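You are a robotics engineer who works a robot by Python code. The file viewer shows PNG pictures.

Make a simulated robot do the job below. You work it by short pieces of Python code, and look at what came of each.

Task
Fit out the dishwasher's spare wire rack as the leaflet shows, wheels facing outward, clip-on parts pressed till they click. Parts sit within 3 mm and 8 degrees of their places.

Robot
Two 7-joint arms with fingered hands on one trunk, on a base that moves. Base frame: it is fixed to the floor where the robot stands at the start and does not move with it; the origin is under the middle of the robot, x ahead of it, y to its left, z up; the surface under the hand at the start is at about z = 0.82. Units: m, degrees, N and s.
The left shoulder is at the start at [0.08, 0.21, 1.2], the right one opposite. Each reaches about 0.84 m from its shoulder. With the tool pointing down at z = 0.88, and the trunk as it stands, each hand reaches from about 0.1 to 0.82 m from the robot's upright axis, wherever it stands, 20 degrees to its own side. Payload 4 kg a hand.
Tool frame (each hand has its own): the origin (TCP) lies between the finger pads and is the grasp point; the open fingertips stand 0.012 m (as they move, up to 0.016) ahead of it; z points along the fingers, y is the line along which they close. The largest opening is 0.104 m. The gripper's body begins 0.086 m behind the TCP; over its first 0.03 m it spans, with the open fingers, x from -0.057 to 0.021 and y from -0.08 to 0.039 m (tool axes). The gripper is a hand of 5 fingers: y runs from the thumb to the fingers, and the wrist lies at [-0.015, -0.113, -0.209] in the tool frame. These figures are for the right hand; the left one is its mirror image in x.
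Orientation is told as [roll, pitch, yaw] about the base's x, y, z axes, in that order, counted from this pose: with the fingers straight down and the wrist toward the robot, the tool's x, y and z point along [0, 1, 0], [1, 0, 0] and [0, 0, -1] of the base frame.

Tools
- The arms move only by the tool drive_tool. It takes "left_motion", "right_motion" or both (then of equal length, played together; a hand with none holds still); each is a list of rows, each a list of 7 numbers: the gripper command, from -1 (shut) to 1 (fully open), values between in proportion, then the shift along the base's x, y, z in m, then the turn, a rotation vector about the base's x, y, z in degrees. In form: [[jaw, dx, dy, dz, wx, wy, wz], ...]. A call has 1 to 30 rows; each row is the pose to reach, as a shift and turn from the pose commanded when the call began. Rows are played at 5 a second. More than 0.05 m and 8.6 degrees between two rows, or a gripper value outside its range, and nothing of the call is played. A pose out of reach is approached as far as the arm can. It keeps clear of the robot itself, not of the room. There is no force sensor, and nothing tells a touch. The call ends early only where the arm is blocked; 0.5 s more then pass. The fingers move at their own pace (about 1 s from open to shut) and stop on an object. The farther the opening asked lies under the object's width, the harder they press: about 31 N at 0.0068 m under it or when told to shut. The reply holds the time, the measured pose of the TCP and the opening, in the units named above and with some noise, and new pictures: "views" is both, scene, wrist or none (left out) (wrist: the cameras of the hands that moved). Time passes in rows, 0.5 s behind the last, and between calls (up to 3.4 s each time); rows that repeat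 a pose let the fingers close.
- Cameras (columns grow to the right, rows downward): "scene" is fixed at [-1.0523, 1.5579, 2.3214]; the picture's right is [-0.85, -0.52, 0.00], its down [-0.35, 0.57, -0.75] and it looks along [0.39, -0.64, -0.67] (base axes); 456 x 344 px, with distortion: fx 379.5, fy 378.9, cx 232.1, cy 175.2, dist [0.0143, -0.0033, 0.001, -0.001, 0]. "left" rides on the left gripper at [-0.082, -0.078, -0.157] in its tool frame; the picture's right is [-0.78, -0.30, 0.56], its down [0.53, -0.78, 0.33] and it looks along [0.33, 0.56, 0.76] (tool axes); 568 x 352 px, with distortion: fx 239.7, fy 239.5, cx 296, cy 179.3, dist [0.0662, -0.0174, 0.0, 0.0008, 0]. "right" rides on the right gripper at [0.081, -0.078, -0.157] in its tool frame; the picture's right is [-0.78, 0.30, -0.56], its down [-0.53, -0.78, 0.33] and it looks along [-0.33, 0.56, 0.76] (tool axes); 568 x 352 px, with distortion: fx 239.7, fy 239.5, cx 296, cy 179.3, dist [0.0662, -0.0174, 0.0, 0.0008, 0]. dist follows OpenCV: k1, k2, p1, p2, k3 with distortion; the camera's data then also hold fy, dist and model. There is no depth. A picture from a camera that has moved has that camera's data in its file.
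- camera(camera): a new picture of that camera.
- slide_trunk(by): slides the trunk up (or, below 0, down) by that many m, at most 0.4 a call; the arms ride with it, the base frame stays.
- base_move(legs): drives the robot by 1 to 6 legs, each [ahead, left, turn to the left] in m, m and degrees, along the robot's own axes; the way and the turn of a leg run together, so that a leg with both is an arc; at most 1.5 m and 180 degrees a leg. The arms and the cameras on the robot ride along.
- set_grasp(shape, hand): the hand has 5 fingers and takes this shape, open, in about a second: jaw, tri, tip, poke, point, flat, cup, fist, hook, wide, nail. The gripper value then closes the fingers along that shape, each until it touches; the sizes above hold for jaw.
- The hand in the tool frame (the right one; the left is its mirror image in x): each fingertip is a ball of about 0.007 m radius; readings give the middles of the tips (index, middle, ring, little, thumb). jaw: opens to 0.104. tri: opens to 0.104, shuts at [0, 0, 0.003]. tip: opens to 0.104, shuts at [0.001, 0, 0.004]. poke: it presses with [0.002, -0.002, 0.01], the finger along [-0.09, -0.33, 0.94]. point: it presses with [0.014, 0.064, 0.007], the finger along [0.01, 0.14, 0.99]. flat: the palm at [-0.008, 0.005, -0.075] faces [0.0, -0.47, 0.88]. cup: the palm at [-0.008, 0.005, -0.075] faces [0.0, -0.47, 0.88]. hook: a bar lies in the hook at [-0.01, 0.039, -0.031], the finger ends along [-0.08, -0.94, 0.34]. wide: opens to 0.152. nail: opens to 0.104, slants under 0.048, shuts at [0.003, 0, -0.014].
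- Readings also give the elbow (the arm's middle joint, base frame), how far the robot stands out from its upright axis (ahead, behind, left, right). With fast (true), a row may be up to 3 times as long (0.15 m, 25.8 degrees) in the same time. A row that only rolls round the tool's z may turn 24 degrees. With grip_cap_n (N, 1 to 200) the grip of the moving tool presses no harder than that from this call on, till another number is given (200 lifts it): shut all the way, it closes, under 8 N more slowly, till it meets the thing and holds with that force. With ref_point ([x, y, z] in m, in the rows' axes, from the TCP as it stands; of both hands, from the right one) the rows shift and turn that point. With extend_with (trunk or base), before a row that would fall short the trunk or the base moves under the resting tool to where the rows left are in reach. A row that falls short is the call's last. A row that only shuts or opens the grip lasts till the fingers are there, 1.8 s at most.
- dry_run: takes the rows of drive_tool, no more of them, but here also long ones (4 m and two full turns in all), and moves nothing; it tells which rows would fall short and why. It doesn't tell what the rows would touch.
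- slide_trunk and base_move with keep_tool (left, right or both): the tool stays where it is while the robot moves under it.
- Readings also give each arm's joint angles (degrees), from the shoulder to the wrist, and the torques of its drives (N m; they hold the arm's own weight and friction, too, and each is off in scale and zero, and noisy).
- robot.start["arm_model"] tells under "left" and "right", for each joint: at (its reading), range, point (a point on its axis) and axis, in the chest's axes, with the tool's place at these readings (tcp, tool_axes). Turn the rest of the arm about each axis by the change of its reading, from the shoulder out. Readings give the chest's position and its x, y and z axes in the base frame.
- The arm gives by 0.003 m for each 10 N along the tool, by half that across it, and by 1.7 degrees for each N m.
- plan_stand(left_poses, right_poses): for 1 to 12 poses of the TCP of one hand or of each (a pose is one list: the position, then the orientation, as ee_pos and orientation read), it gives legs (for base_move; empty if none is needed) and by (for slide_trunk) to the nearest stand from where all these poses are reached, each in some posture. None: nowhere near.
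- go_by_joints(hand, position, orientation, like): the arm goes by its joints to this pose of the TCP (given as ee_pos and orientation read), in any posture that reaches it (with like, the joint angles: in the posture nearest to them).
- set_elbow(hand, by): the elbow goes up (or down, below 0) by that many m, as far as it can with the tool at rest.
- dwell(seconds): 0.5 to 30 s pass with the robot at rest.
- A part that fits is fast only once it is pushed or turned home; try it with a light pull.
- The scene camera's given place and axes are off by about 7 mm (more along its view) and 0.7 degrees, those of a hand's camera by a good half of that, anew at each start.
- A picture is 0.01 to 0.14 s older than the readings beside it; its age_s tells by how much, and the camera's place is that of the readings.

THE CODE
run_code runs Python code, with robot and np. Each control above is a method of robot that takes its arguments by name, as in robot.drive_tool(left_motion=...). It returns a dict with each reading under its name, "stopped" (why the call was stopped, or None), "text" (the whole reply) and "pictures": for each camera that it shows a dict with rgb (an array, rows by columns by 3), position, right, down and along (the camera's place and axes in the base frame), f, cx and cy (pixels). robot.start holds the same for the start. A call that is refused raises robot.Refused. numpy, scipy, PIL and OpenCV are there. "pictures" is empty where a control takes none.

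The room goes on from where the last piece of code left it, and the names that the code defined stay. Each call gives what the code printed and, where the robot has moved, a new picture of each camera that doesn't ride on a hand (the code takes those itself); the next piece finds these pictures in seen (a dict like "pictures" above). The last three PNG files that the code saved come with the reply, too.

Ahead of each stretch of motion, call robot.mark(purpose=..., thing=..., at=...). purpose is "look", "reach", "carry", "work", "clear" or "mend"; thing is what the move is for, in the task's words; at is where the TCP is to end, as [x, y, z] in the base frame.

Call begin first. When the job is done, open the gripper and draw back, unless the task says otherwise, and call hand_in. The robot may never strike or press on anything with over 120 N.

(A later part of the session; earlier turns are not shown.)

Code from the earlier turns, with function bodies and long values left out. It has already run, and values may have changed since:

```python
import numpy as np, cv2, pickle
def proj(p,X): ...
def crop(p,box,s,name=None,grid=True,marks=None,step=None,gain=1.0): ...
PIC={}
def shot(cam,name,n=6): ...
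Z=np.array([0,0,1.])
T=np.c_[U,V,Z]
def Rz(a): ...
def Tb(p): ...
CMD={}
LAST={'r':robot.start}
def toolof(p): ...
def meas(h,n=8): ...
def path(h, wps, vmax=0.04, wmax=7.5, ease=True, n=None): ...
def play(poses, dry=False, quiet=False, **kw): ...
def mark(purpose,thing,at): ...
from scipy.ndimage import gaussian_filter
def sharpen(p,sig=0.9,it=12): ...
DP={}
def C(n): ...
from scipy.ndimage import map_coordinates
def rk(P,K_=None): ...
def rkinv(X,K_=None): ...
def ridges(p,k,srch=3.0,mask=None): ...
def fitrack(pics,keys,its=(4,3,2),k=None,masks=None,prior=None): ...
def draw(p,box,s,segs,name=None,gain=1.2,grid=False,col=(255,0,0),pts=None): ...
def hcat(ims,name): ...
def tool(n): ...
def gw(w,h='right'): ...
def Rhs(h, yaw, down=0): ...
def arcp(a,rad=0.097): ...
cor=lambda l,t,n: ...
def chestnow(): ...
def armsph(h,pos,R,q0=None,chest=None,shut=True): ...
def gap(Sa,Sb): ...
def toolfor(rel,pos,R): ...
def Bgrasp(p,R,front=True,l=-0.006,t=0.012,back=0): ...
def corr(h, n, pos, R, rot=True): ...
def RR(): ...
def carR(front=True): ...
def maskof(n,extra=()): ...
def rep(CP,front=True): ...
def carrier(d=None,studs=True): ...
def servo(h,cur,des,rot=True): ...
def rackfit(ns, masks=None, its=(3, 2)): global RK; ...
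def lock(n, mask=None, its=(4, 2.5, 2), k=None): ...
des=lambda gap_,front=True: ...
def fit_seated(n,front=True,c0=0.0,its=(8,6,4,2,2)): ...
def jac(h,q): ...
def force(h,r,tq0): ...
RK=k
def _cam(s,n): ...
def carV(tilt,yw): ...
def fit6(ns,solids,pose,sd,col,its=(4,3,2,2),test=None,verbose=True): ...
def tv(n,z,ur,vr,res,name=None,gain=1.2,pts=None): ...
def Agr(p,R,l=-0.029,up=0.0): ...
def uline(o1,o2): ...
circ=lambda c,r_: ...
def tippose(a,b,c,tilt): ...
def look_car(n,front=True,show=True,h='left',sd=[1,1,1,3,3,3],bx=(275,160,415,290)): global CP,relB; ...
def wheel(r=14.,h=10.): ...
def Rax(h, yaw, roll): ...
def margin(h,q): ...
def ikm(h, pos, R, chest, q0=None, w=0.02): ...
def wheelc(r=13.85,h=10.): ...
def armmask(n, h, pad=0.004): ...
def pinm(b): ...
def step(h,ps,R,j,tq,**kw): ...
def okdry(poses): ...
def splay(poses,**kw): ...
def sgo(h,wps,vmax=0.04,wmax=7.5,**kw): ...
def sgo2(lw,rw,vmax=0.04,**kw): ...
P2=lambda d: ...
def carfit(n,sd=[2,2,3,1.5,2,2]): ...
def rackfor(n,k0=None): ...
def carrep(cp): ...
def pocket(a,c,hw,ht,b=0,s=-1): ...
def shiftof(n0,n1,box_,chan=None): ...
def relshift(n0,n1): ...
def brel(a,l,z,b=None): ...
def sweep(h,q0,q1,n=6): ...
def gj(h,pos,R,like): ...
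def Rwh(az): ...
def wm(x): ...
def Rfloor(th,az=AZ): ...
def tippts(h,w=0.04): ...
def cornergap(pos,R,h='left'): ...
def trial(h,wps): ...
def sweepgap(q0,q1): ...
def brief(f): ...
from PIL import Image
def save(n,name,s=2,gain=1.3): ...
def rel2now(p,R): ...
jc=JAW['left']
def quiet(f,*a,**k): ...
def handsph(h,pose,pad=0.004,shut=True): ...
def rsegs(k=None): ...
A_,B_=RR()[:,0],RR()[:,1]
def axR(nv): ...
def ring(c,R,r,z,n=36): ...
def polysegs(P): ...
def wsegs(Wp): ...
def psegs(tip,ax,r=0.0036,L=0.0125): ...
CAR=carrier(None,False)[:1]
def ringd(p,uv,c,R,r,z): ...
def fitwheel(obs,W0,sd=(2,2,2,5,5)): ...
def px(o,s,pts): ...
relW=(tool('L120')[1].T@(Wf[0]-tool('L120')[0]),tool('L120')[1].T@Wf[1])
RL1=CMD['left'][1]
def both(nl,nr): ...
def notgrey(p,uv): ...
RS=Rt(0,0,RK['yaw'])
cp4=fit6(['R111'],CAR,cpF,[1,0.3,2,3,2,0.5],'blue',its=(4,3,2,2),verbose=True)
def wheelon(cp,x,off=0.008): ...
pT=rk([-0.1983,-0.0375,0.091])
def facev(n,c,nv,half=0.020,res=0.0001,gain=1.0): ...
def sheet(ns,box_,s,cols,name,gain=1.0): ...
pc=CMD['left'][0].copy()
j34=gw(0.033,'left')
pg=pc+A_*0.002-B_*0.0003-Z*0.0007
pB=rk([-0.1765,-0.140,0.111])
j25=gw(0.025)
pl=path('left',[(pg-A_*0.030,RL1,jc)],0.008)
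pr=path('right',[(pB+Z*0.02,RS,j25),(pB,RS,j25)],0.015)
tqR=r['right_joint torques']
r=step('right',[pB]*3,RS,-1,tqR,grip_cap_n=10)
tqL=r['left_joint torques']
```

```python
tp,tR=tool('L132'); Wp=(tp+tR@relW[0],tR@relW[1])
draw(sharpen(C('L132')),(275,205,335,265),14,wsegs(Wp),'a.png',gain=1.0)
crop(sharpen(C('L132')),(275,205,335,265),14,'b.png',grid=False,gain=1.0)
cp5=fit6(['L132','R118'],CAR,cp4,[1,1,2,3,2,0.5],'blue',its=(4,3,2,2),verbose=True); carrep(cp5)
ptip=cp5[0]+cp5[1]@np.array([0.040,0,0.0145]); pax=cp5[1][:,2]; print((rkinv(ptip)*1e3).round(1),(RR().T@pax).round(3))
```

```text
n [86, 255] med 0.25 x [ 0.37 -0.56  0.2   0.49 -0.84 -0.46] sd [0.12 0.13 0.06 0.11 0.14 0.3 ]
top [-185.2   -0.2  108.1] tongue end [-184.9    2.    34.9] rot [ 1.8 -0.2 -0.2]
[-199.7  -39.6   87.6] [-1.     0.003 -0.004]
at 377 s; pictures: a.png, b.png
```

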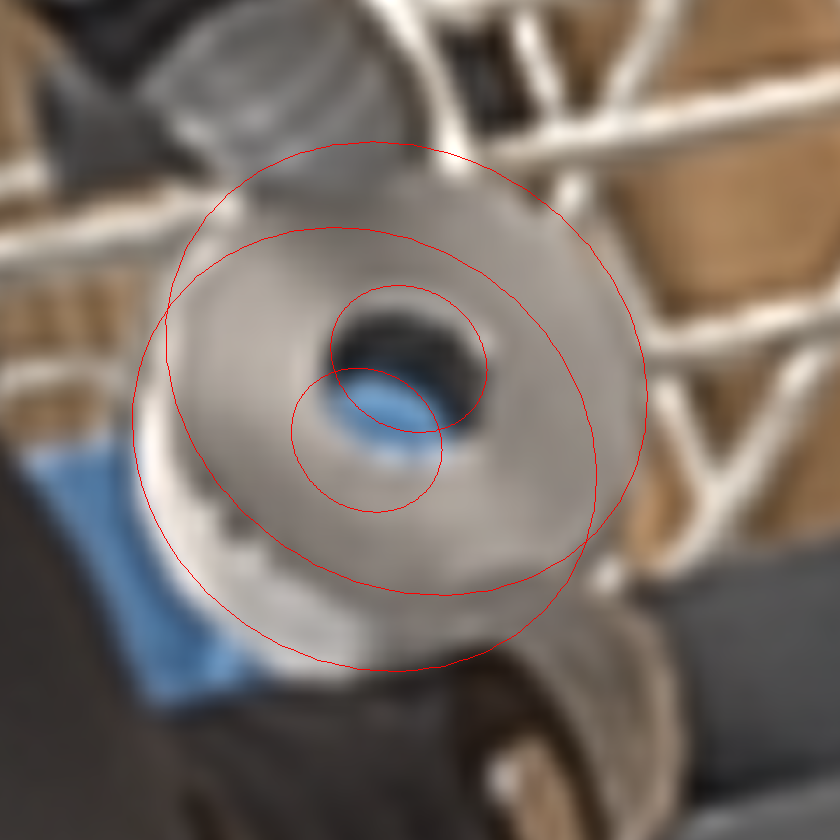

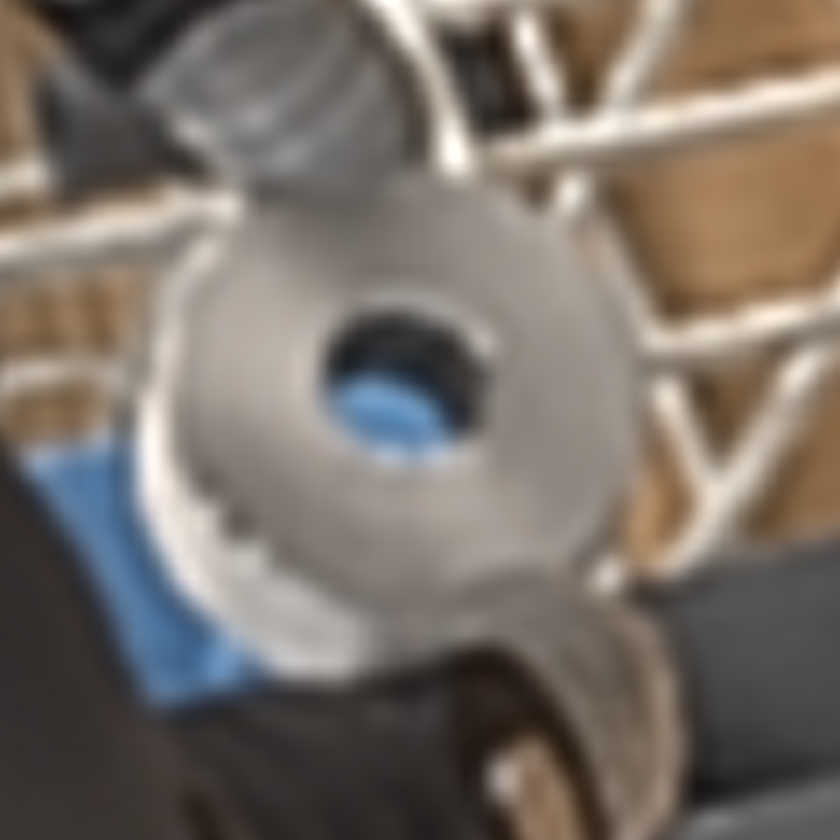

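```python
obs=[('L132',u,0.01385,0.005) for u in px((275,205),14,[(450,185),(640,400),(178,370),(240,535),(590,255),(215,240),(590,560)])]
obs+=[('L132',u,0.0045,0.005) for u in px((275,205),14,[(324,375),(395,310),(487,390),(405,458),(350,440),(465,440)])]
obs+=[('L132',u,0.0045,-0.005) for u in px((275,205),14,[(345,378),(390,374),(440,400)])]
obs+=[('L132',u,0.01385,-0.005) for u in px((275,205),14,[(138,450),(190,600),(320,683)])]
Wf=fitwheel(obs,Wp,sd=(1.2,1.2,1.2,5,5))
print('wheel',(rkinv(Wf[0])*1e3).round(1),'normal',(RR().T@Wf[1][:,2]).round(3))
relW=(tR.T@(Wf[0]-tp),tR.T@Wf[1]); print(relW[0]*1e3)
far=Wf[0]-Wf[1][:,2]*0.005; print('far hole',(rkinv(far)*1e3).round(1))
```

```text
[ 1.16  1.09 -0.29  4.07 -3.48] [-1.2 -0.5 -1.  -0.7  0.2 -0.4 -0.2  0.4 -0.1  0.  -0.2  0.5 -0.1  0.1
  0.5  1.  -0.   0.5  0.3]
wheel [-225.2  -39.2   88. ] normal [-0.998  0.065  0.009]
[ 1.74914034 -0.36462799  5.72833756]
far hole [-220.2  -39.6   88. ]
at 377 s; pictures: none, as the robot has not moved
```

```python
p0=CMD['left'][0].copy()-Z*0.0003
mark('work','wheel',p0+A_*0.034)
r=step('left',[p0+A_*x for x in(0.006,0.013,0.018,0.022,0.026)],RL1,jc,tqL)
if np.linalg.norm(force('left',r,tqL))<4:
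    r=step('left',[p0+A_*x for x in(0.029,0.032,0.035)],RL1,jc,tqL)
shot('left','L133')
crop(sharpen(C('L133')),(255,190,355,300),7,'a.png',grid=False,gain=1.0)
```

```text
cmd [-204.3  -37.8   90. ] act [-205.   -37.7   90.4] F [-0.8 -0.   0. ] w 0.0231 0.0231 None
cmd [-195.3  -37.8   90. ] act [-196.6  -39.4   91.9] F [-4.   1.2  1.6] w 0.0232 0.0232 None
at 380 s; pictures: scene, a.png
```

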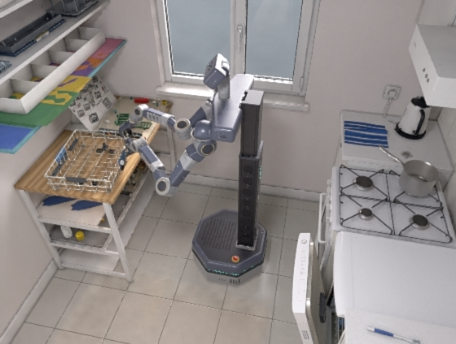

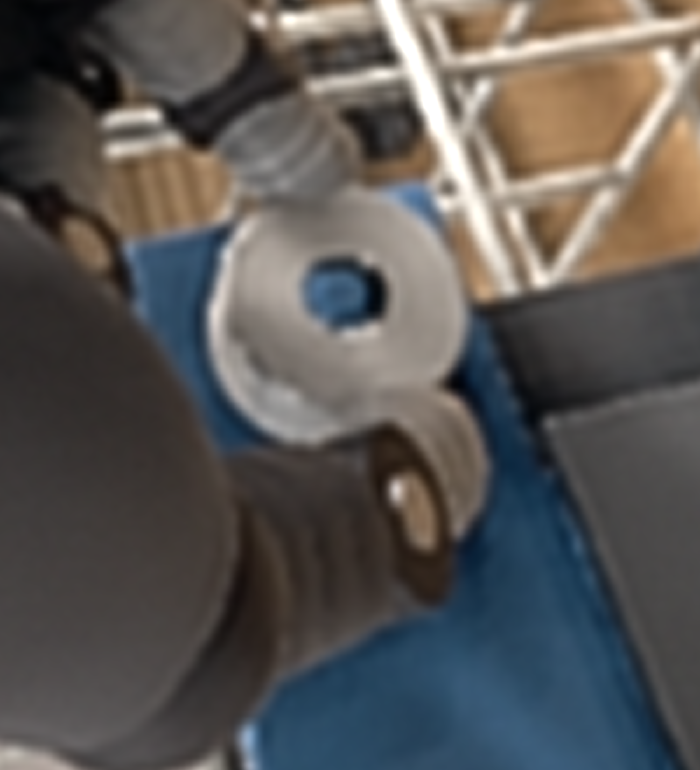

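```python
def step2(pl,pr,jl,jr,Rl=None,Rr=None,**kw):
    Rl=CMD['left'][1] if Rl is None else Rl; Rr=CMD['right'][1] if Rr is None else Rr
    f=lambda R,i: R[i] if isinstance(R,list) else R
    r=play({'left':[(p,f(Rl,i),jl) for i,p in enumerate(pl)],'right':[(p,f(Rr,i),jr) for i,p in enumerate(pr)]},quiet=True,**kw)
    for h,tq in(('left',tqL),('right',tqR)):
        print(h,'cmd',(rkinv(CMD[h][0])*1e3).round(1),'act',(rkinv(meas(h,4)[0])*1e3).round(1),'F',(force(h,r,tq)@Rz(RK['yaw'])).round(1),'w',r[h+'_grip_width'],r['stopped'])
    return r
ph=p0+A_*0.035
r=step2([ph+A_*0.001-Z*0.003,ph+A_*0.002-Z*0.006,ph+A_*0.003-Z*0.009],[pB,pB-A_*0.001,pB-A_*0.002],jc,-1)
shot('left','L134')
crop(sharpen(C('L134')),(255,190,355,300),7,'a.png',grid=False,gain=1.0)
```

```text
left cmd [-192.3  -37.8   81. ] act [-196.4  -39.3   86.3] F [-4.8  0.8  4.3] w 0.0236 None
right cmd [-178.5 -140.   111. ] act [-177.4 -142.   109.7] F [ 7.3  0.7 -5.3] w 0.0 None
at 381 s; pictures: scene, a.png
```

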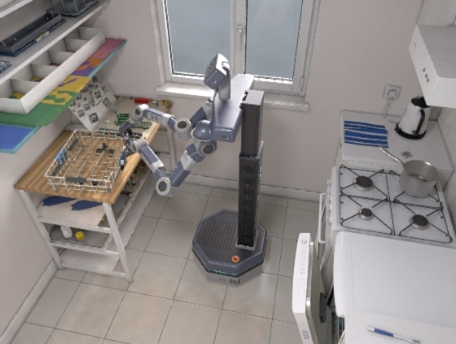

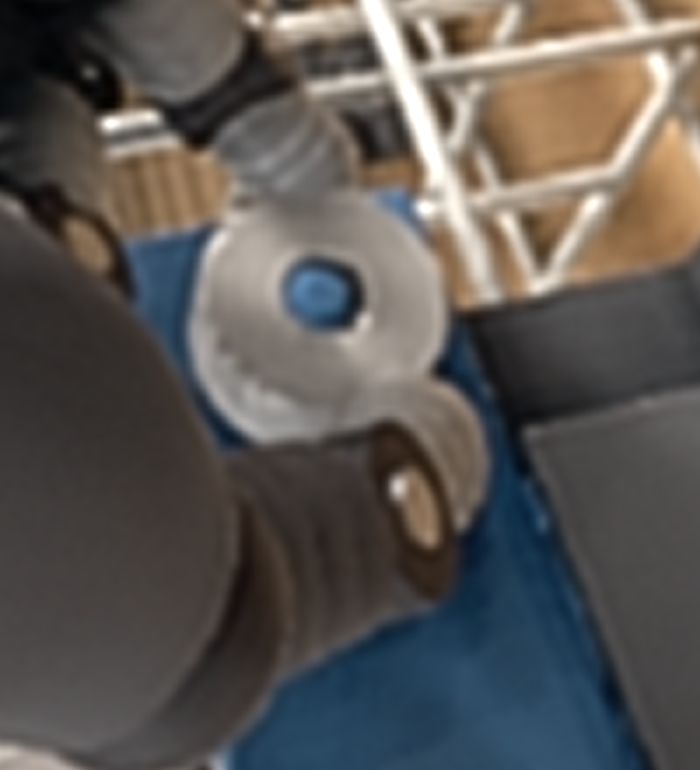

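```python
r=step2([ph-Z*0.004,ph-A_*0.003-Z*0.002,ph-A_*0.007-Z*0.002],[pB,pB,pB],jc,-1)
shot('left','L135')
crop(sharpen(C('L135')),(255,190,355,300),7,'a.png',grid=False,gain=1.0)
```

```text
left cmd [-202.3  -37.8   88. ] act [-203.4  -39.5   87.6] F [ 0.1 -0.4 -0.9] w 0.0108 None
right cmd [-176.5 -140.   111. ] act [-175.6 -141.3  109.2] F [ 1.7  0.9 -5.6] w 0.0 None
at 382 s; pictures: scene, a.png
```

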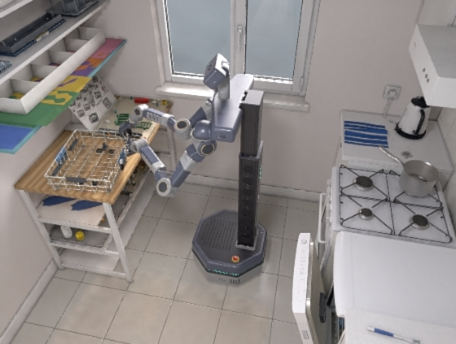

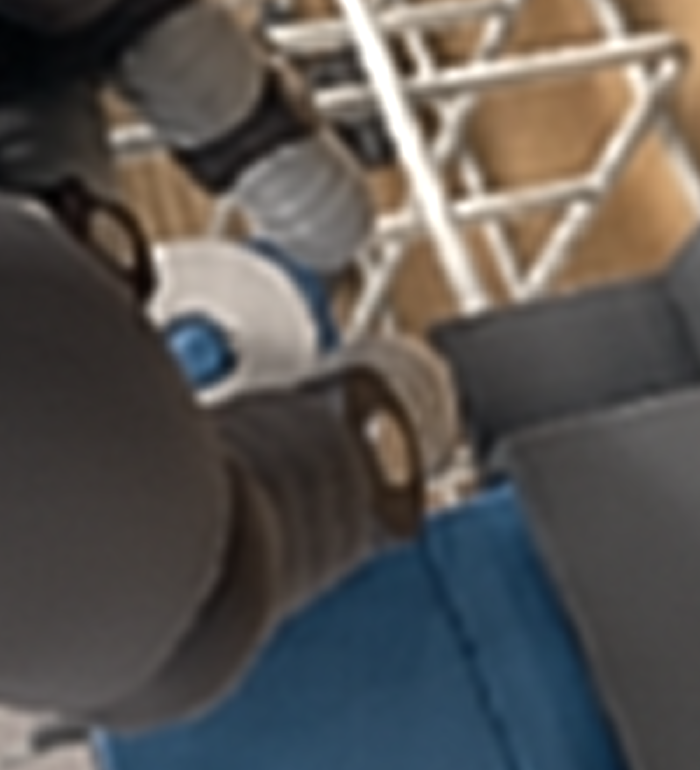

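```python
both('L136','R119')
save('L136','a.png',gain=1.0); crop(sharpen(C('R119')),(0,20,280,260),4,'b.png',grid=False,gain=1.0)
print(LAST['r']['left_fingertips'])
```

```text
lock R119 507 med 0.12 [ 0.7 -0.6 -0.7] [ 0.09 -0.03  0.  ]
lock L136 63 med 0.13 [ 2.1 -0.1 -0.1] [ 0.06 -0.04  0.08]
[[-0.0007, 0.0086, 0.0032], [0.008, -0.0047, -0.0561], [0.0249, -0.0048, -0.0619], [0.0363, -0.0067, -0.0681], [0.0001, -0.0125, 0.0024]]
at 382 s; pictures: a.png, b.png
```

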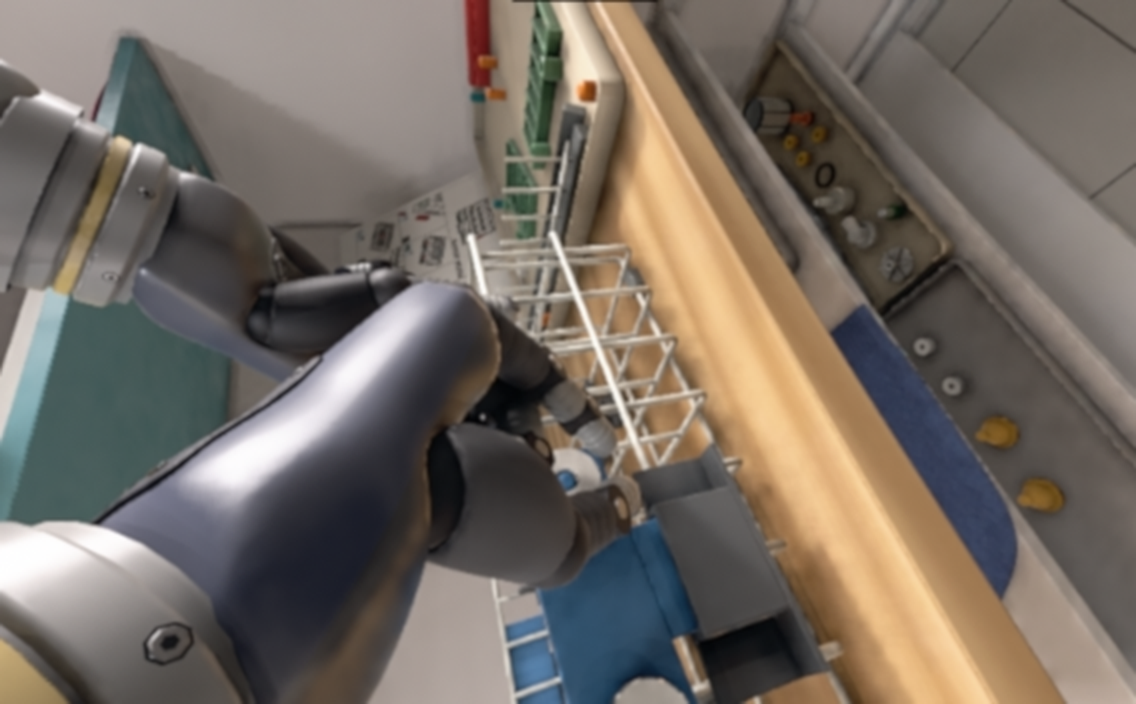

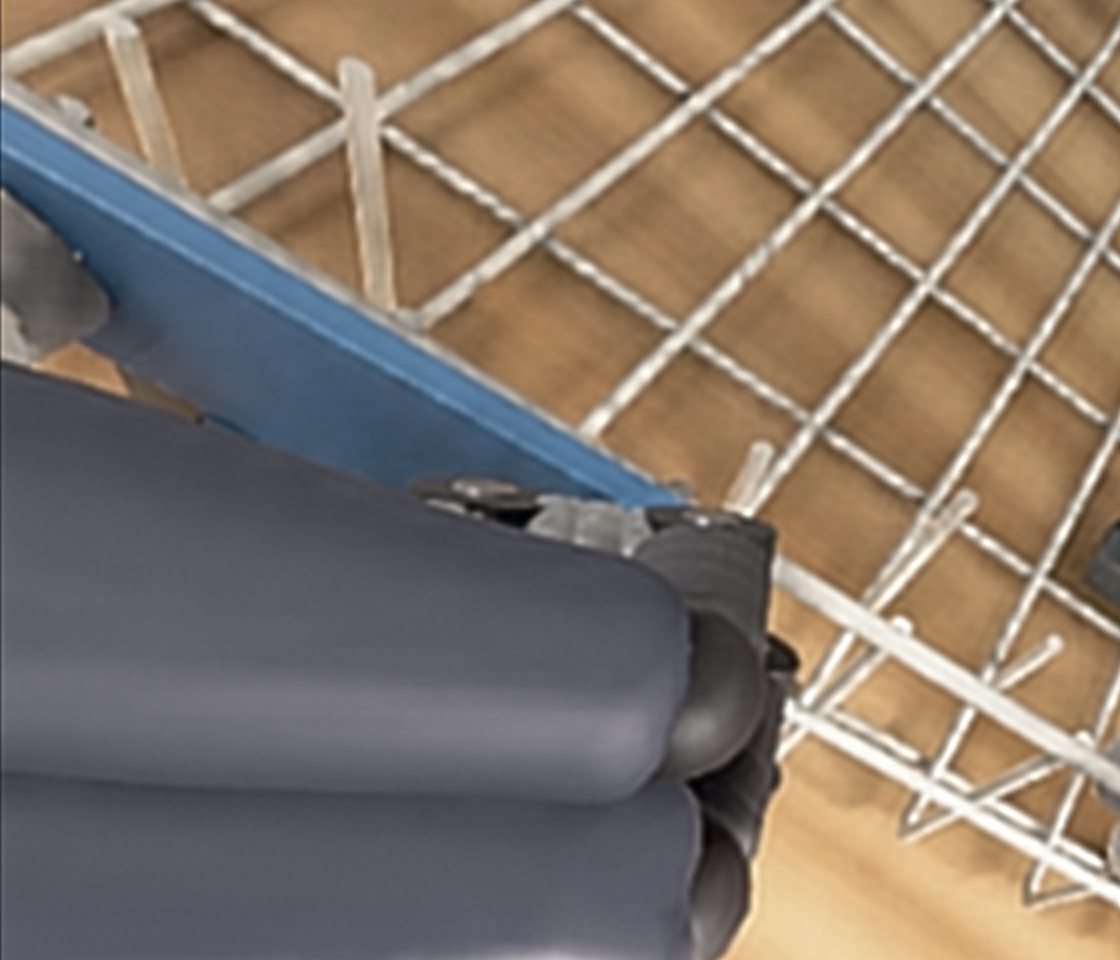

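```python
RKnow=dict(RK)
res={}
k=dict(RK,u=0.677,v=0.305,yaw=3.85)
for n in ['L48','L49','L50','L51','L52','L53','L54','L55','L56','L57','L58','L59','L60','L61']:
    try:
        dp0=DP.get(n,np.zeros(6)).copy(); DP[n]=np.zeros(6)
        m=maskof(n); m[170:,440:]=1
        best=None
        for kk in (k,dict(k,u=0.672,v=0.302,yaw=1.5),dict(k,u=0.675,v=0.303,yaw=2.6)):
            k1=quiet(fitrack,[C(n)],['u','v','yaw'],(6,4,3,2),kk,[m]); nr=len(ridges(C(n),k1,1.0,m))
            if best is None or nr>best[0]: best=(nr,k1)
        k=best[1]; RK.update(k); quiet(lock,n,m)
        c0=(rk([-0.1847,0.0,0.0893]),carR(True))
        c1=quiet(fit6,[n],CAR,c0,[1.5,1.5,2,3,2,1.5],'blue',its=(5,3,2,2))
        print(n,best[0],[round(k[a],4) for a in('u','v','yaw')],end=' '); carrep(c1)
    except Exception as e: print(n,repr(e))
    finally: RK.update(RKnow)
```

```text
L48 634 [0.677, 0.3044, 3.8978] top [-184.9    0.4  108.5] tongue end [-184.3   -0.    35.3] rot [-0.4 -0.5  1. ]
L49 593 [0.6765, 0.3055, 3.7993] top [-184.7    0.4  108.5] tongue end [-184.5    0.    35.3] rot [-0.3 -0.2  0.8]
L50 496 [0.6755, 0.3062, 3.8371] top [-1.851e+02  1.000e-01  1.084e+02] tongue end [-184.7    0.3   35.2] rot [ 0.1 -0.4  0.7]
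L51 495 [0.6754, 0.3062, 3.838] top [-1.846e+02  1.000e-01  1.085e+02] tongue end [-185.7    0.2   35.3] rot [ 0.1  0.8 -0.2]
L52 496 [0.6754, 0.3062, 3.8274] top [-1.834e+02  1.000e-01  1.087e+02] tongue end [-187.     1.    35.6] rot [0.8 2.8 0. ]
L53 509 [0.6778, 0.3065, 3.8702] top [-183.7    0.2  108.6] tongue end [-186.8    1.1   35.5] rot [ 0.7  2.4 -0.3]
L54 507 [0.6776, 0.3066, 3.8672] top [-1.840e+02  1.000e-01  1.085e+02] tongue end [-186.6    1.5   35.4] rot [ 1.   2.  -0.5]
L55 516 [0.6777, 0.3065, 3.8632] top [-184.7   -0.   108.4] tongue end [-186.1    0.2   35.2] rot [0.2 1.1 0.4]
L56 494 [0.6792, 0.3071, 4.0509] top [-1.856e+02  1.000e-01  1.083e+02] tongue end [-185.3    0.6   35.1] rot [ 0.4 -0.2  1.5]
L57 489 [0.6792, 0.3071, 4.0681] top [-185.1   -1.   108.4] tongue end [-186.    -0.2   35.2] rot [0.7 0.7 1. ]
L58 612 [0.6768, 0.3078, 3.8919] top [-185.1    0.2  108.4] tongue end [-184.9    0.4   35.2] rot [ 0.1 -0.2  1. ]
L59 655 [0.6779, 0.3058, 3.7707] top [-1.847e+02  1.000e-01  1.076e+02] tongue end [-184.2    0.8   34.4] rot [ 0.6 -0.4  1.4]
L60 623 [0.6765, 0.3064, 3.9177] top [-184.6   -0.3  107.5] tongue end [-184.4    1.3   34.3] rot [ 1.3 -0.2  1.4]
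L61 529 [0.6778, 0.3058, 3.8783] top [-184.     0.5  106.3] tongue end [-191.     1.    33.4] rot [0.4 5.5 1.7]
at 382 s; pictures: none, as the robot has not moved
```

```python
for n in ['L55','L56','L57','L58']: print(n,DP[n].round(2),(Tb(toolof(PIC[n])[0])*1e3).round(1))
def diffim(n0,n1,box_,s):
    a=PIC[n0]['rgb'].mean(2); b=PIC[n1]['rgb'].mean(2)
    im=np.clip(np.stack([a,b,b],2),0,255).astype(np.uint8)
    return Image.fromarray(im).crop(box_).resize(((box_[2]-box_[0])*s,(box_[3]-box_[1])*s),Image.LANCZOS)
diffim('L56','L57',(280,0,568,260),4).save('a.png'); diffim('R41','R42',(60,60,400,352),3).save('b.png')
```

```text
L55 [-0.53  0.19 -0.04 -0.05 -0.11 -0.04] [493.7 434.8 934.3]
L56 [ 0.99 -0.01 -1.79 -0.02 -0.05  0.09] [493.6 435.6 936. ]
L57 [ 1.09  0.   -1.89 -0.03 -0.05  0.1 ] [493.6 435.6 936. ]
L58 [-0.74 -0.03  0.01  0.03 -0.16 -0.02] [493.4 435.7 969.6]
at 382 s; pictures: a.png, b.png
```

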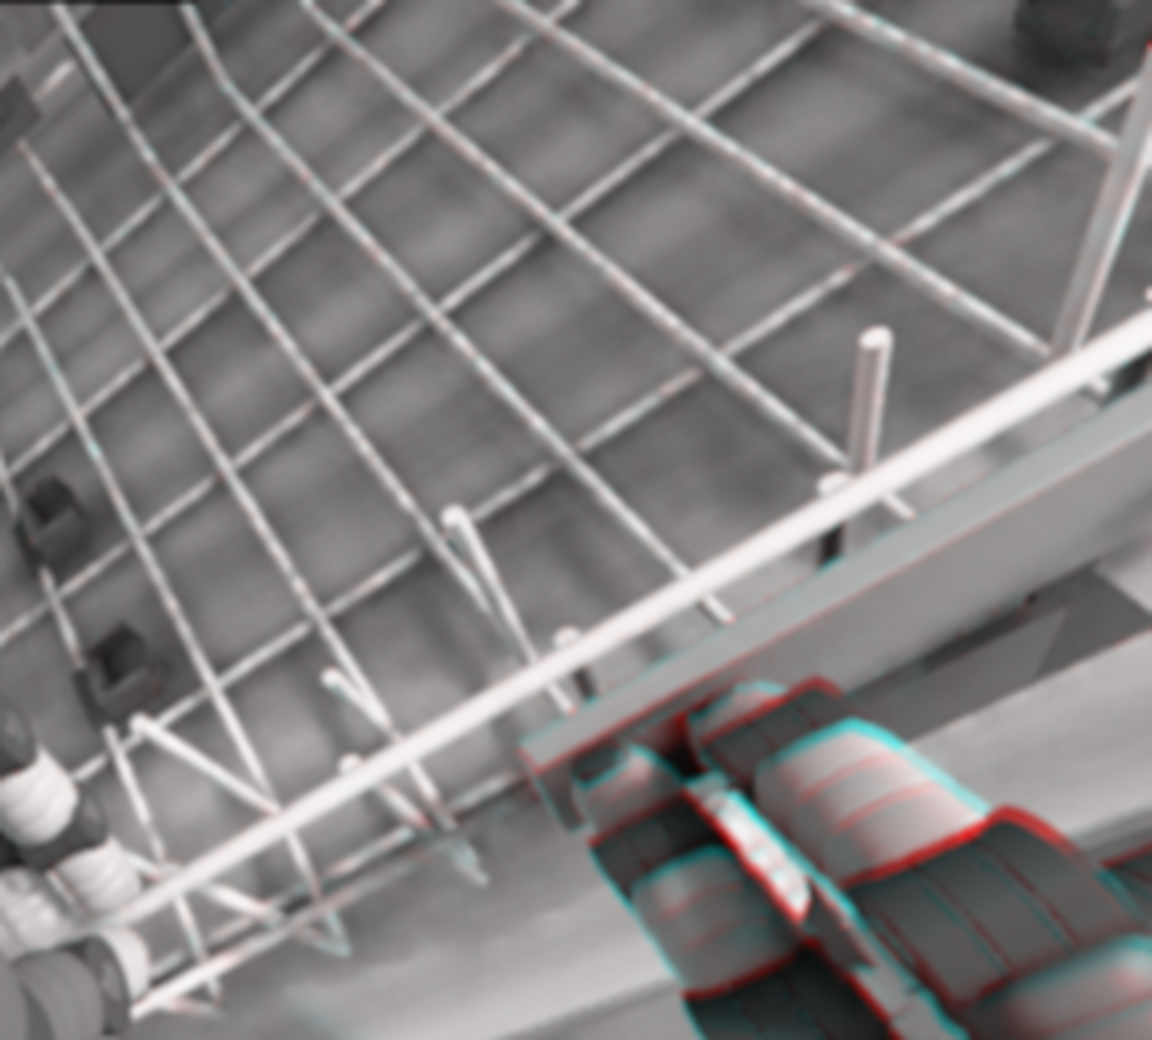

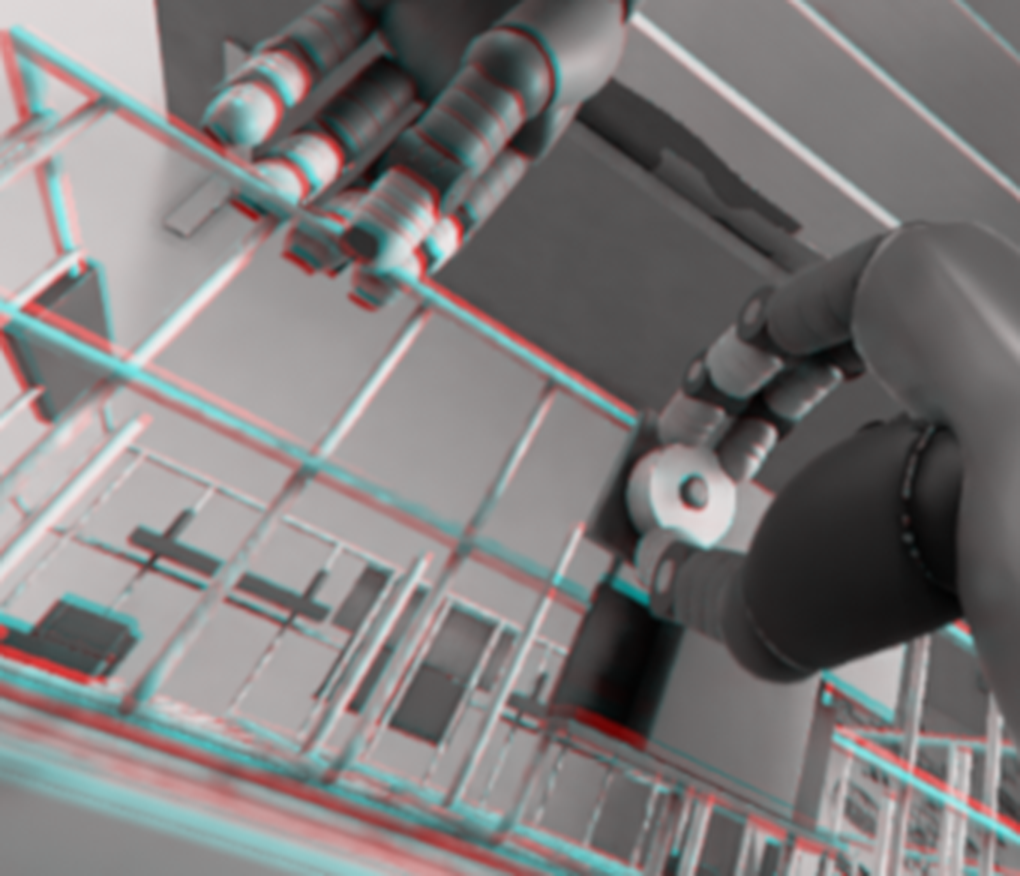

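```python
import cv2
from scipy.ndimage import shift as ndshift
def facef(n,c,nv,half=0.020,res=0.0002):
    nv=np.array(nv); ex=np.cross(Z,nv); ex/=np.linalg.norm(ex); ey=-Z
    p=C(n); N=int(round(2*half/res)); g=(np.arange(N)+0.5)*res-half
    X=c+g[None,:,None]*ex+g[:,None,None]*ey
    uv=proj(p,X.reshape(-1,3)); 
    return np.stack([map_coordinates(p['rgb'][...,i],[uv[:,1],uv[:,0]],order=3,mode='nearest').reshape(N,N) for i in range(3)],2)
kold=dict(RK,u=0.678,v=0.306,yaw=4.5)
def centre(im):
    red=im[...,0]; w=(red>0.75*np.percentile(red[60:140,60:140],85)).astype(np.uint8)
    return w
acc=[];ref=None
for i in [43]+list(range(48,72)):
    n='R%d'%i
    c=rk([-0.198,0.0402,0.089],kold); nv=-(T@Rz(kold['yaw']))[:,0]
    im=facef(n,c,nv,half=0.030)
    bl=im[...,0].astype(np.float32)
    if ref is None:
        yy,xx=np.mgrid[:200,:200]; rr=np.hypot(xx-99.5,yy-99.5)*0.2; ref=((rr<13.7)&(rr>4.4)).astype(np.float32); ref=gaussian_filter(ref,3)
    m=cv2.matchTemplate(bl,ref[20:180,20:180],cv2.TM_CCOEFF_NORMED); _,mx,_,loc=cv2.minMaxLoc(m)
    cx,cy=loc[0]+80,loc[1]+80
    c2=c+np.cross(Z,nv)*((cx-150)*0.0002)-Z*((cy-150)*0.0002)
    im=facef(n,c2,nv); acc.append(im/np.median(im[100,135:160,0]))
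print(len(acc))
avg=np.mean(acc[1:],0)
def show(im,lo=0.1,hi=1.15,s=3): return Image.fromarray(np.clip((im-lo)/(hi-lo)*255,0,255).astype(np.uint8)).resize((im.shape[1]*s,im.shape[0]*s),Image.LANCZOS)
us=avg+1.5*(avg-gaussian_filter(avg,(4,4,0)))
hcat([show(us),show(acc[0])],'a.png')
g=np.vstack([np.hstack(acc[1+j*8:9+j*8]) for j in range(3)]); show(g,s=1).save('b.png')
```

```text
25
at 382 s; pictures: a.png, b.png
```

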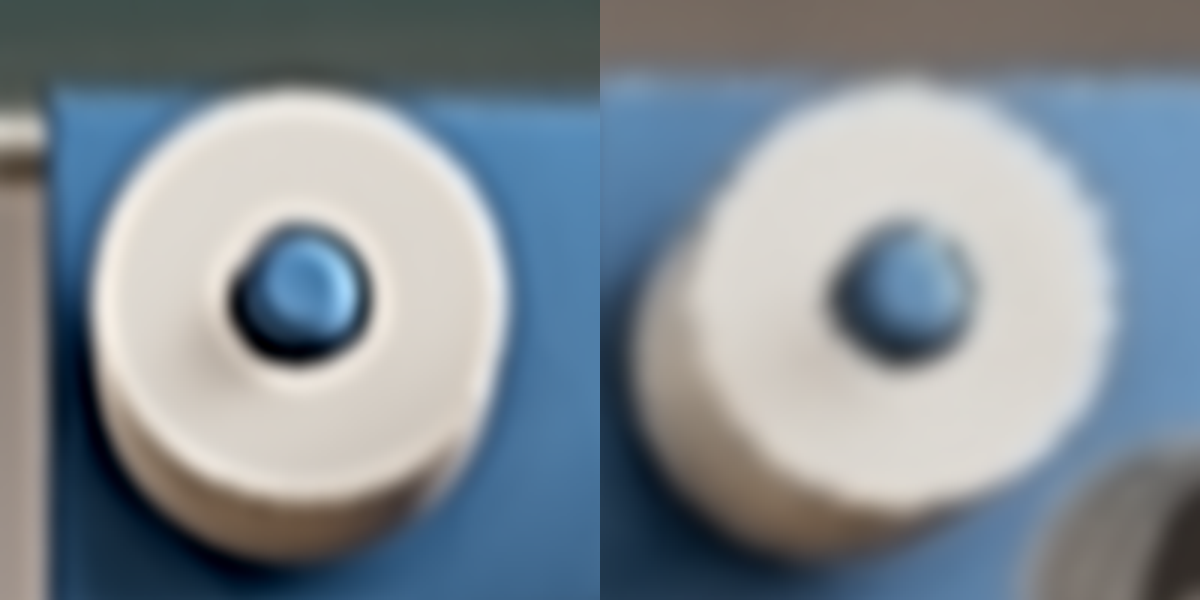

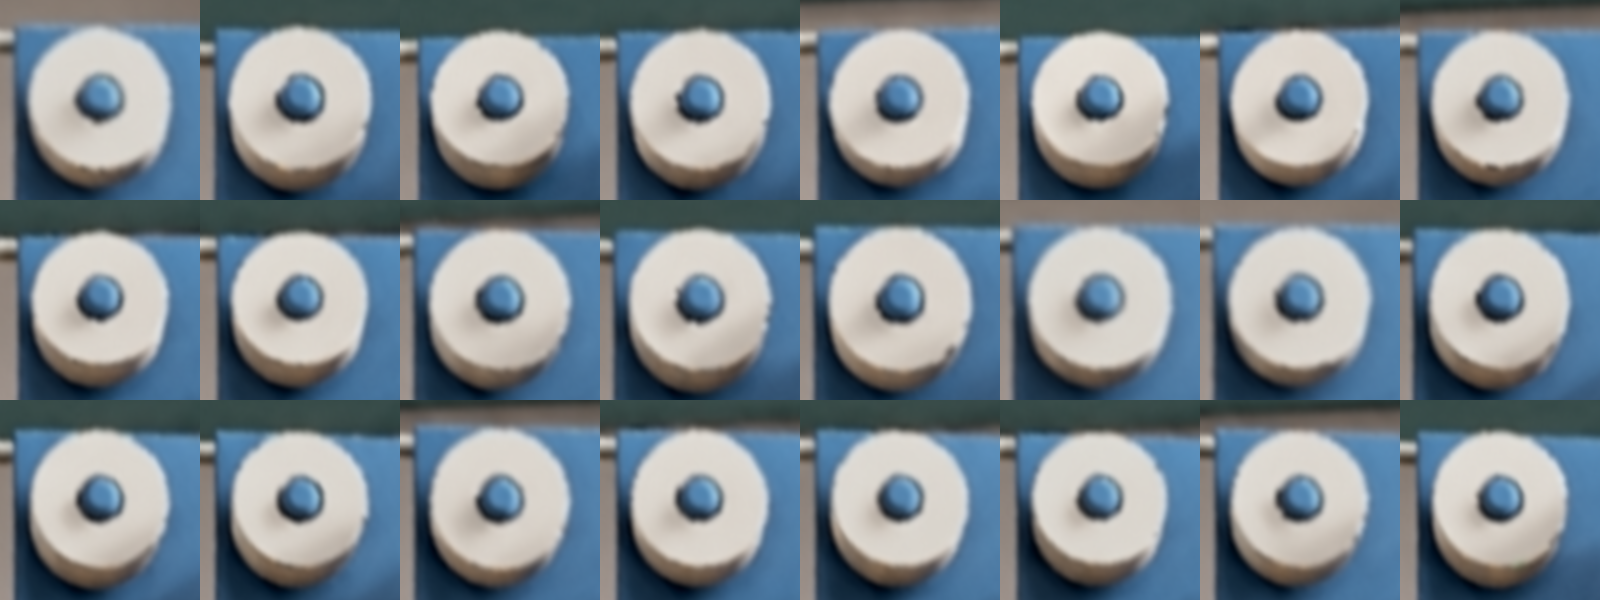

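```python
mark('mend','wheel carrier',CMD['left'][0])
pc=CMD['left'][0].copy()
r=play({'left':[(pc+Z*0.001,RL1,gw(0.028,'left')),(pc+Z*0.002,RL1,gw(0.044,'left')),(pc+Z*0.002,RL1,gw(0.044,'left'))]},quiet=True)
both('L137','R120')
crop(sharpen(C('L137')),(230,180,400,352),5,'a.png',grid=False,gain=1.0); crop(sharpen(C('R120')),(0,20,280,260),3,'b.png',grid=False,gain=1.0)
```

```text
lock R120 509 med 0.12 [ 0.5 -0.6 -0.9] [ 0.11 -0.08  0.01]
lock L137 59 med 0.12 [0.  0.  0.6] [ 0.14 -0.02  0.05]
at 383 s; pictures: scene, a.png, b.png
```

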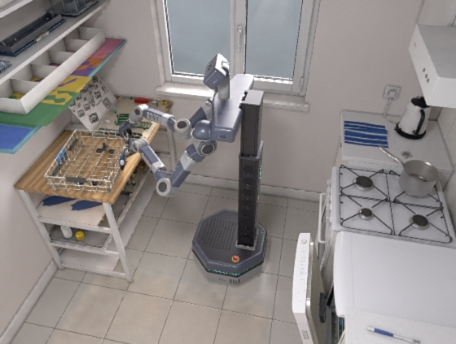

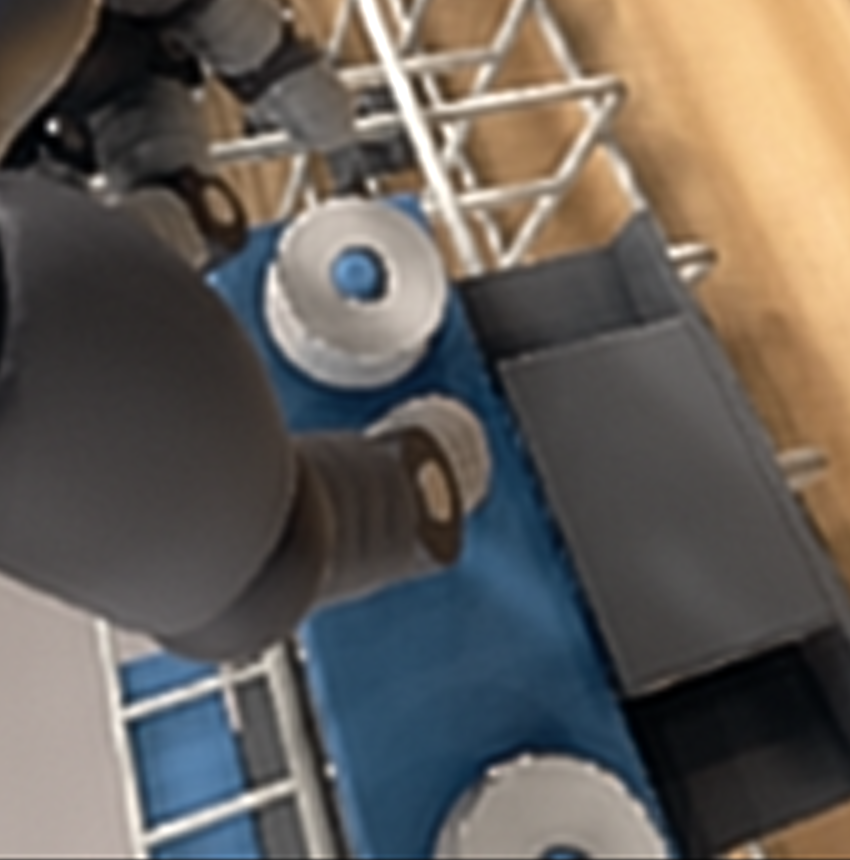

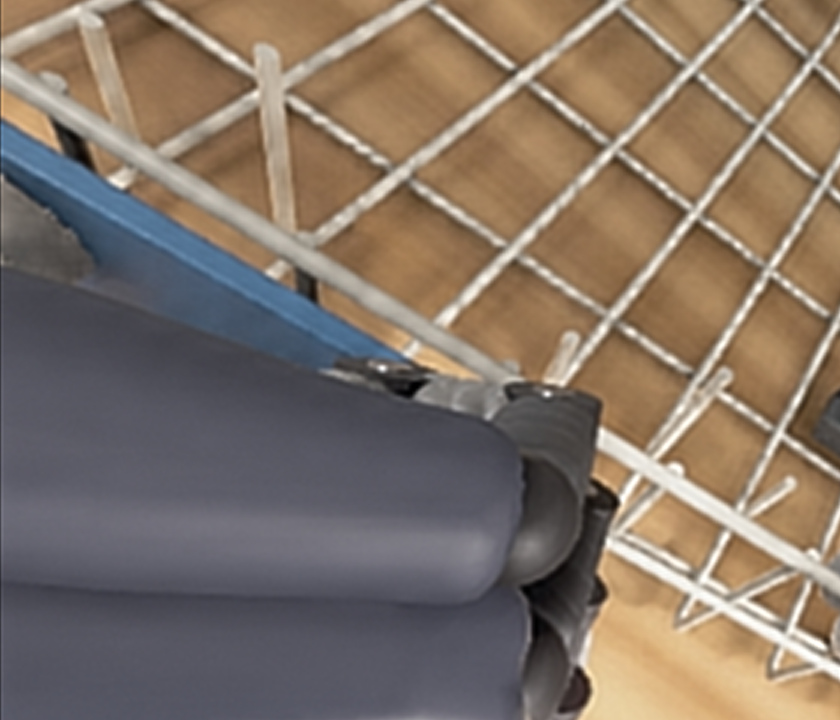

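```python
pc=CMD['left'][0].copy(); j44=gw(0.044,'left')
pW=rk([-0.1971,0.0414,0.0917])
mark('reach','wheel carrier',pW)
r=sgo('left',[(pc-A_*0.022,RL1,j44),(pW-A_*0.028,RL1,j44),(pW-A_*0.014,RL1,j44)],vmax=0.025,quiet=True)
both('L138','R121')
print(rkinv(tool('L138')[0])*1e3,rkinv(CMD['left'][0])*1e3)
cp6=fit6(['L138','R121'],CAR,cp4,[1,1,2,3,2,1],'blue',its=(4,3,2,2),verbose=True); carrep(cp6)
sg=wsegs(wheelon(cp6,0.04))+wsegs(wheelon(cp6,-0.04))
draw(sharpen(C('L138')),(240,120,380,300),5,sg,'a.png',gain=1.0); draw(sharpen(C('R121')),(0,40,240,240),4,sg,'b.png',gain=1.0)
```

```text
lock R121 509 med 0.11 [ 0.3 -0.5 -0.7] [ 0.09 -0.06 -0.01]
lock L138 94 med 0.17 [ 1.5 -1.6 -0.4] [ 0.12 -0.04 -0.04]
[-209.57612811   38.41578533   90.29567383] [-211.1   41.4   91.7]
n [51, 231] med 0.2 x [-0.18 -1.31 -0.2  -0.41  0.01  0.39] sd [0.11 0.18 0.09 0.12 0.15 0.28]
top [-184.5    0.6  107.4] tongue end [-185.4    1.8   34.2] rot [0.9 0.7 0.7]
at 385 s; pictures: scene, a.png, b.png
```

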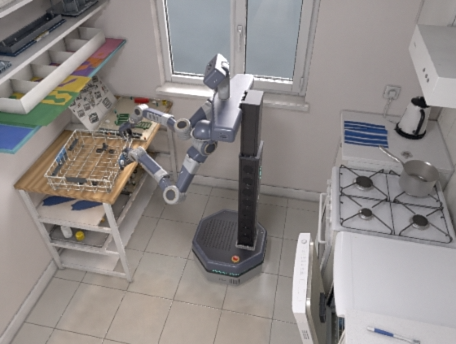

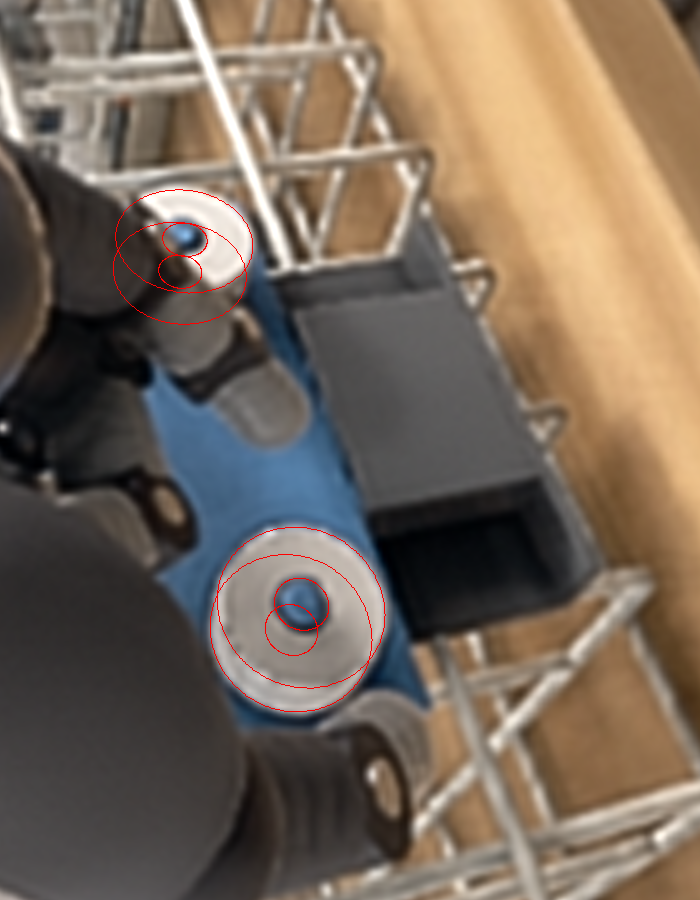

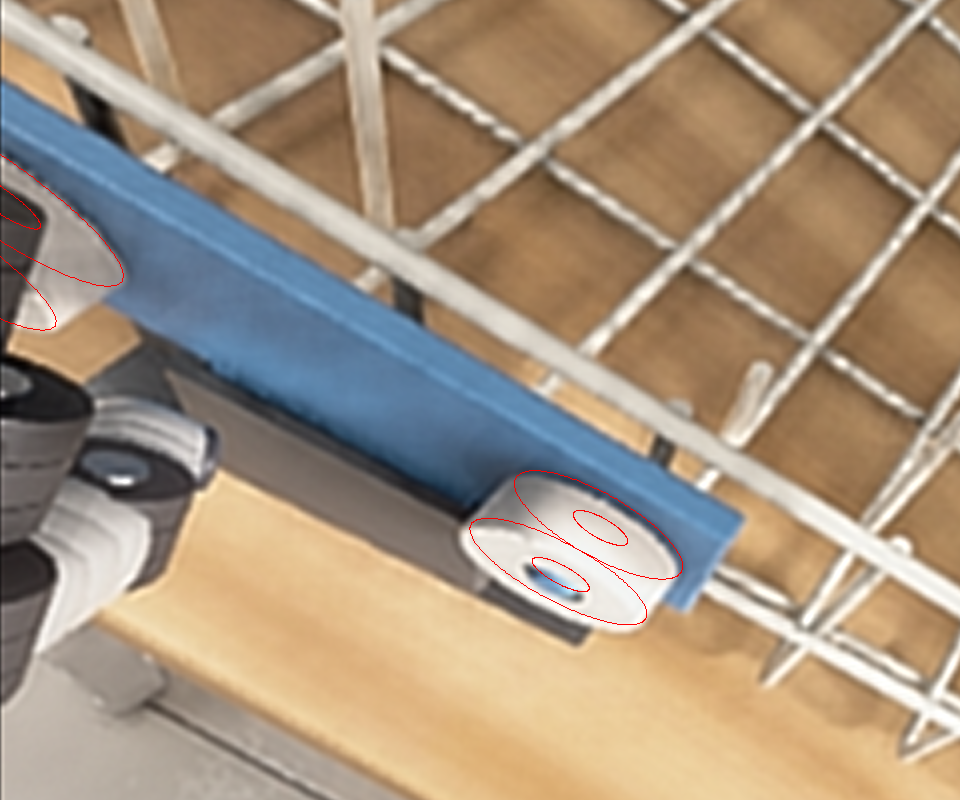

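```python
wc=wheelon(cp6,-0.04)[0]; print(rkinv(wc)*1e3)
pW=rk([-0.1985,0.0428,0.0928])
r=sgo('left',[(pW,RL1,gw(0.036,'left'))],vmax=0.008,quiet=True); tqL=r['left_joint torques']
shot('left','L139'); DP['L139']=np.zeros(6); lock('L139',maskof('L139',handsph('right',CMD['right'])))
tp,tR=tool('L139'); tips=np.array(r['left_fingertips'])[[0,4]]
print((rkinv(tp)*1e3).round(1),[(rkinv(tp+tR@t)*1e3).round(1) for t in tips])
draw(sharpen(C('L139')),(255,170,355,290),6,wsegs(wheelon(cp6,-0.04)),'a.png',gain=1.0)
```

```text
[-193.18955484   40.83043269   88.91035509]
lock L139 89 med 0.18 [ 1.4 -1.7 -0.5] [ 0.12  0.01 -0.06]
[-198.    39.5   92. ] [array([-196.1,   16.9,   88.6]), array([-196. ,   63.7,   90. ])]
at 385 s; pictures: scene, a.png
```

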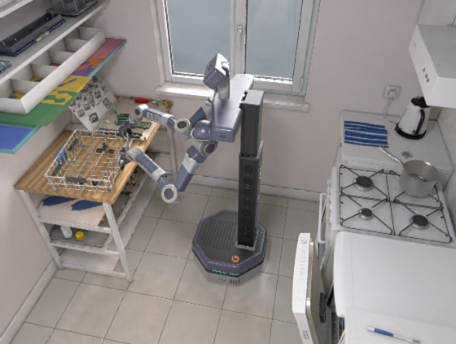

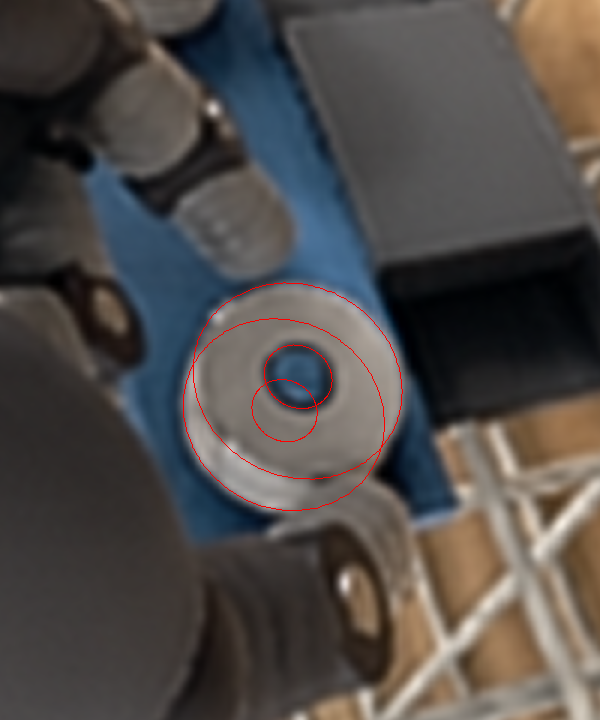

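```python
pW=pW+A_*0.0006-Z*0.0003
mark('mend','wheel carrier',pW+Z*0.05)
r=step('left',[pW]*3,RL1,jc,tqL,grip_cap_n=9)
both('L140','R122')
r=step('left',[pW+Z*z for z in(0.003,0.008,0.014,0.020,0.024)],RL1,jc,tqL)
both('L141','R123')
hcat([crop(sharpen(C(n)),(240,120,380,300),4,None,grid=False,gain=1.0) for n in('L140','L141')],'a.png'); crop(sharpen(C('R123')),(0,20,240,240),4,'b.png',grid=False,gain=1.0)
```

```text
cmd [-197.9   42.8   92.5] act [-197.8   42.    91.9] F [-0.6  0.6  0.7] w 0.0248 0.0248 None
lock R122 494 med 0.11 [ 0.3 -0.5 -0.6] [ 0.1  -0.04 -0.02]
lock L140 90 med 0.14 [ 0.6 -1.4  0.1] [ 0.15  0.02 -0.02]
cmd [-197.9   42.8  116.5] act [-198.4   41.9  116.1] F [-0.7 -0.7 -0.4] w 0.0248 0.0248 None
lock R123 491 med 0.11 [ 0.5 -0.5 -0.4] [ 0.08  0.   -0.02]
lock L141 115 med 0.14 [ 0.6 -1.5 -0.4] [0.09 0.02 0.04]
at 389 s; pictures: scene, a.png, b.png
```

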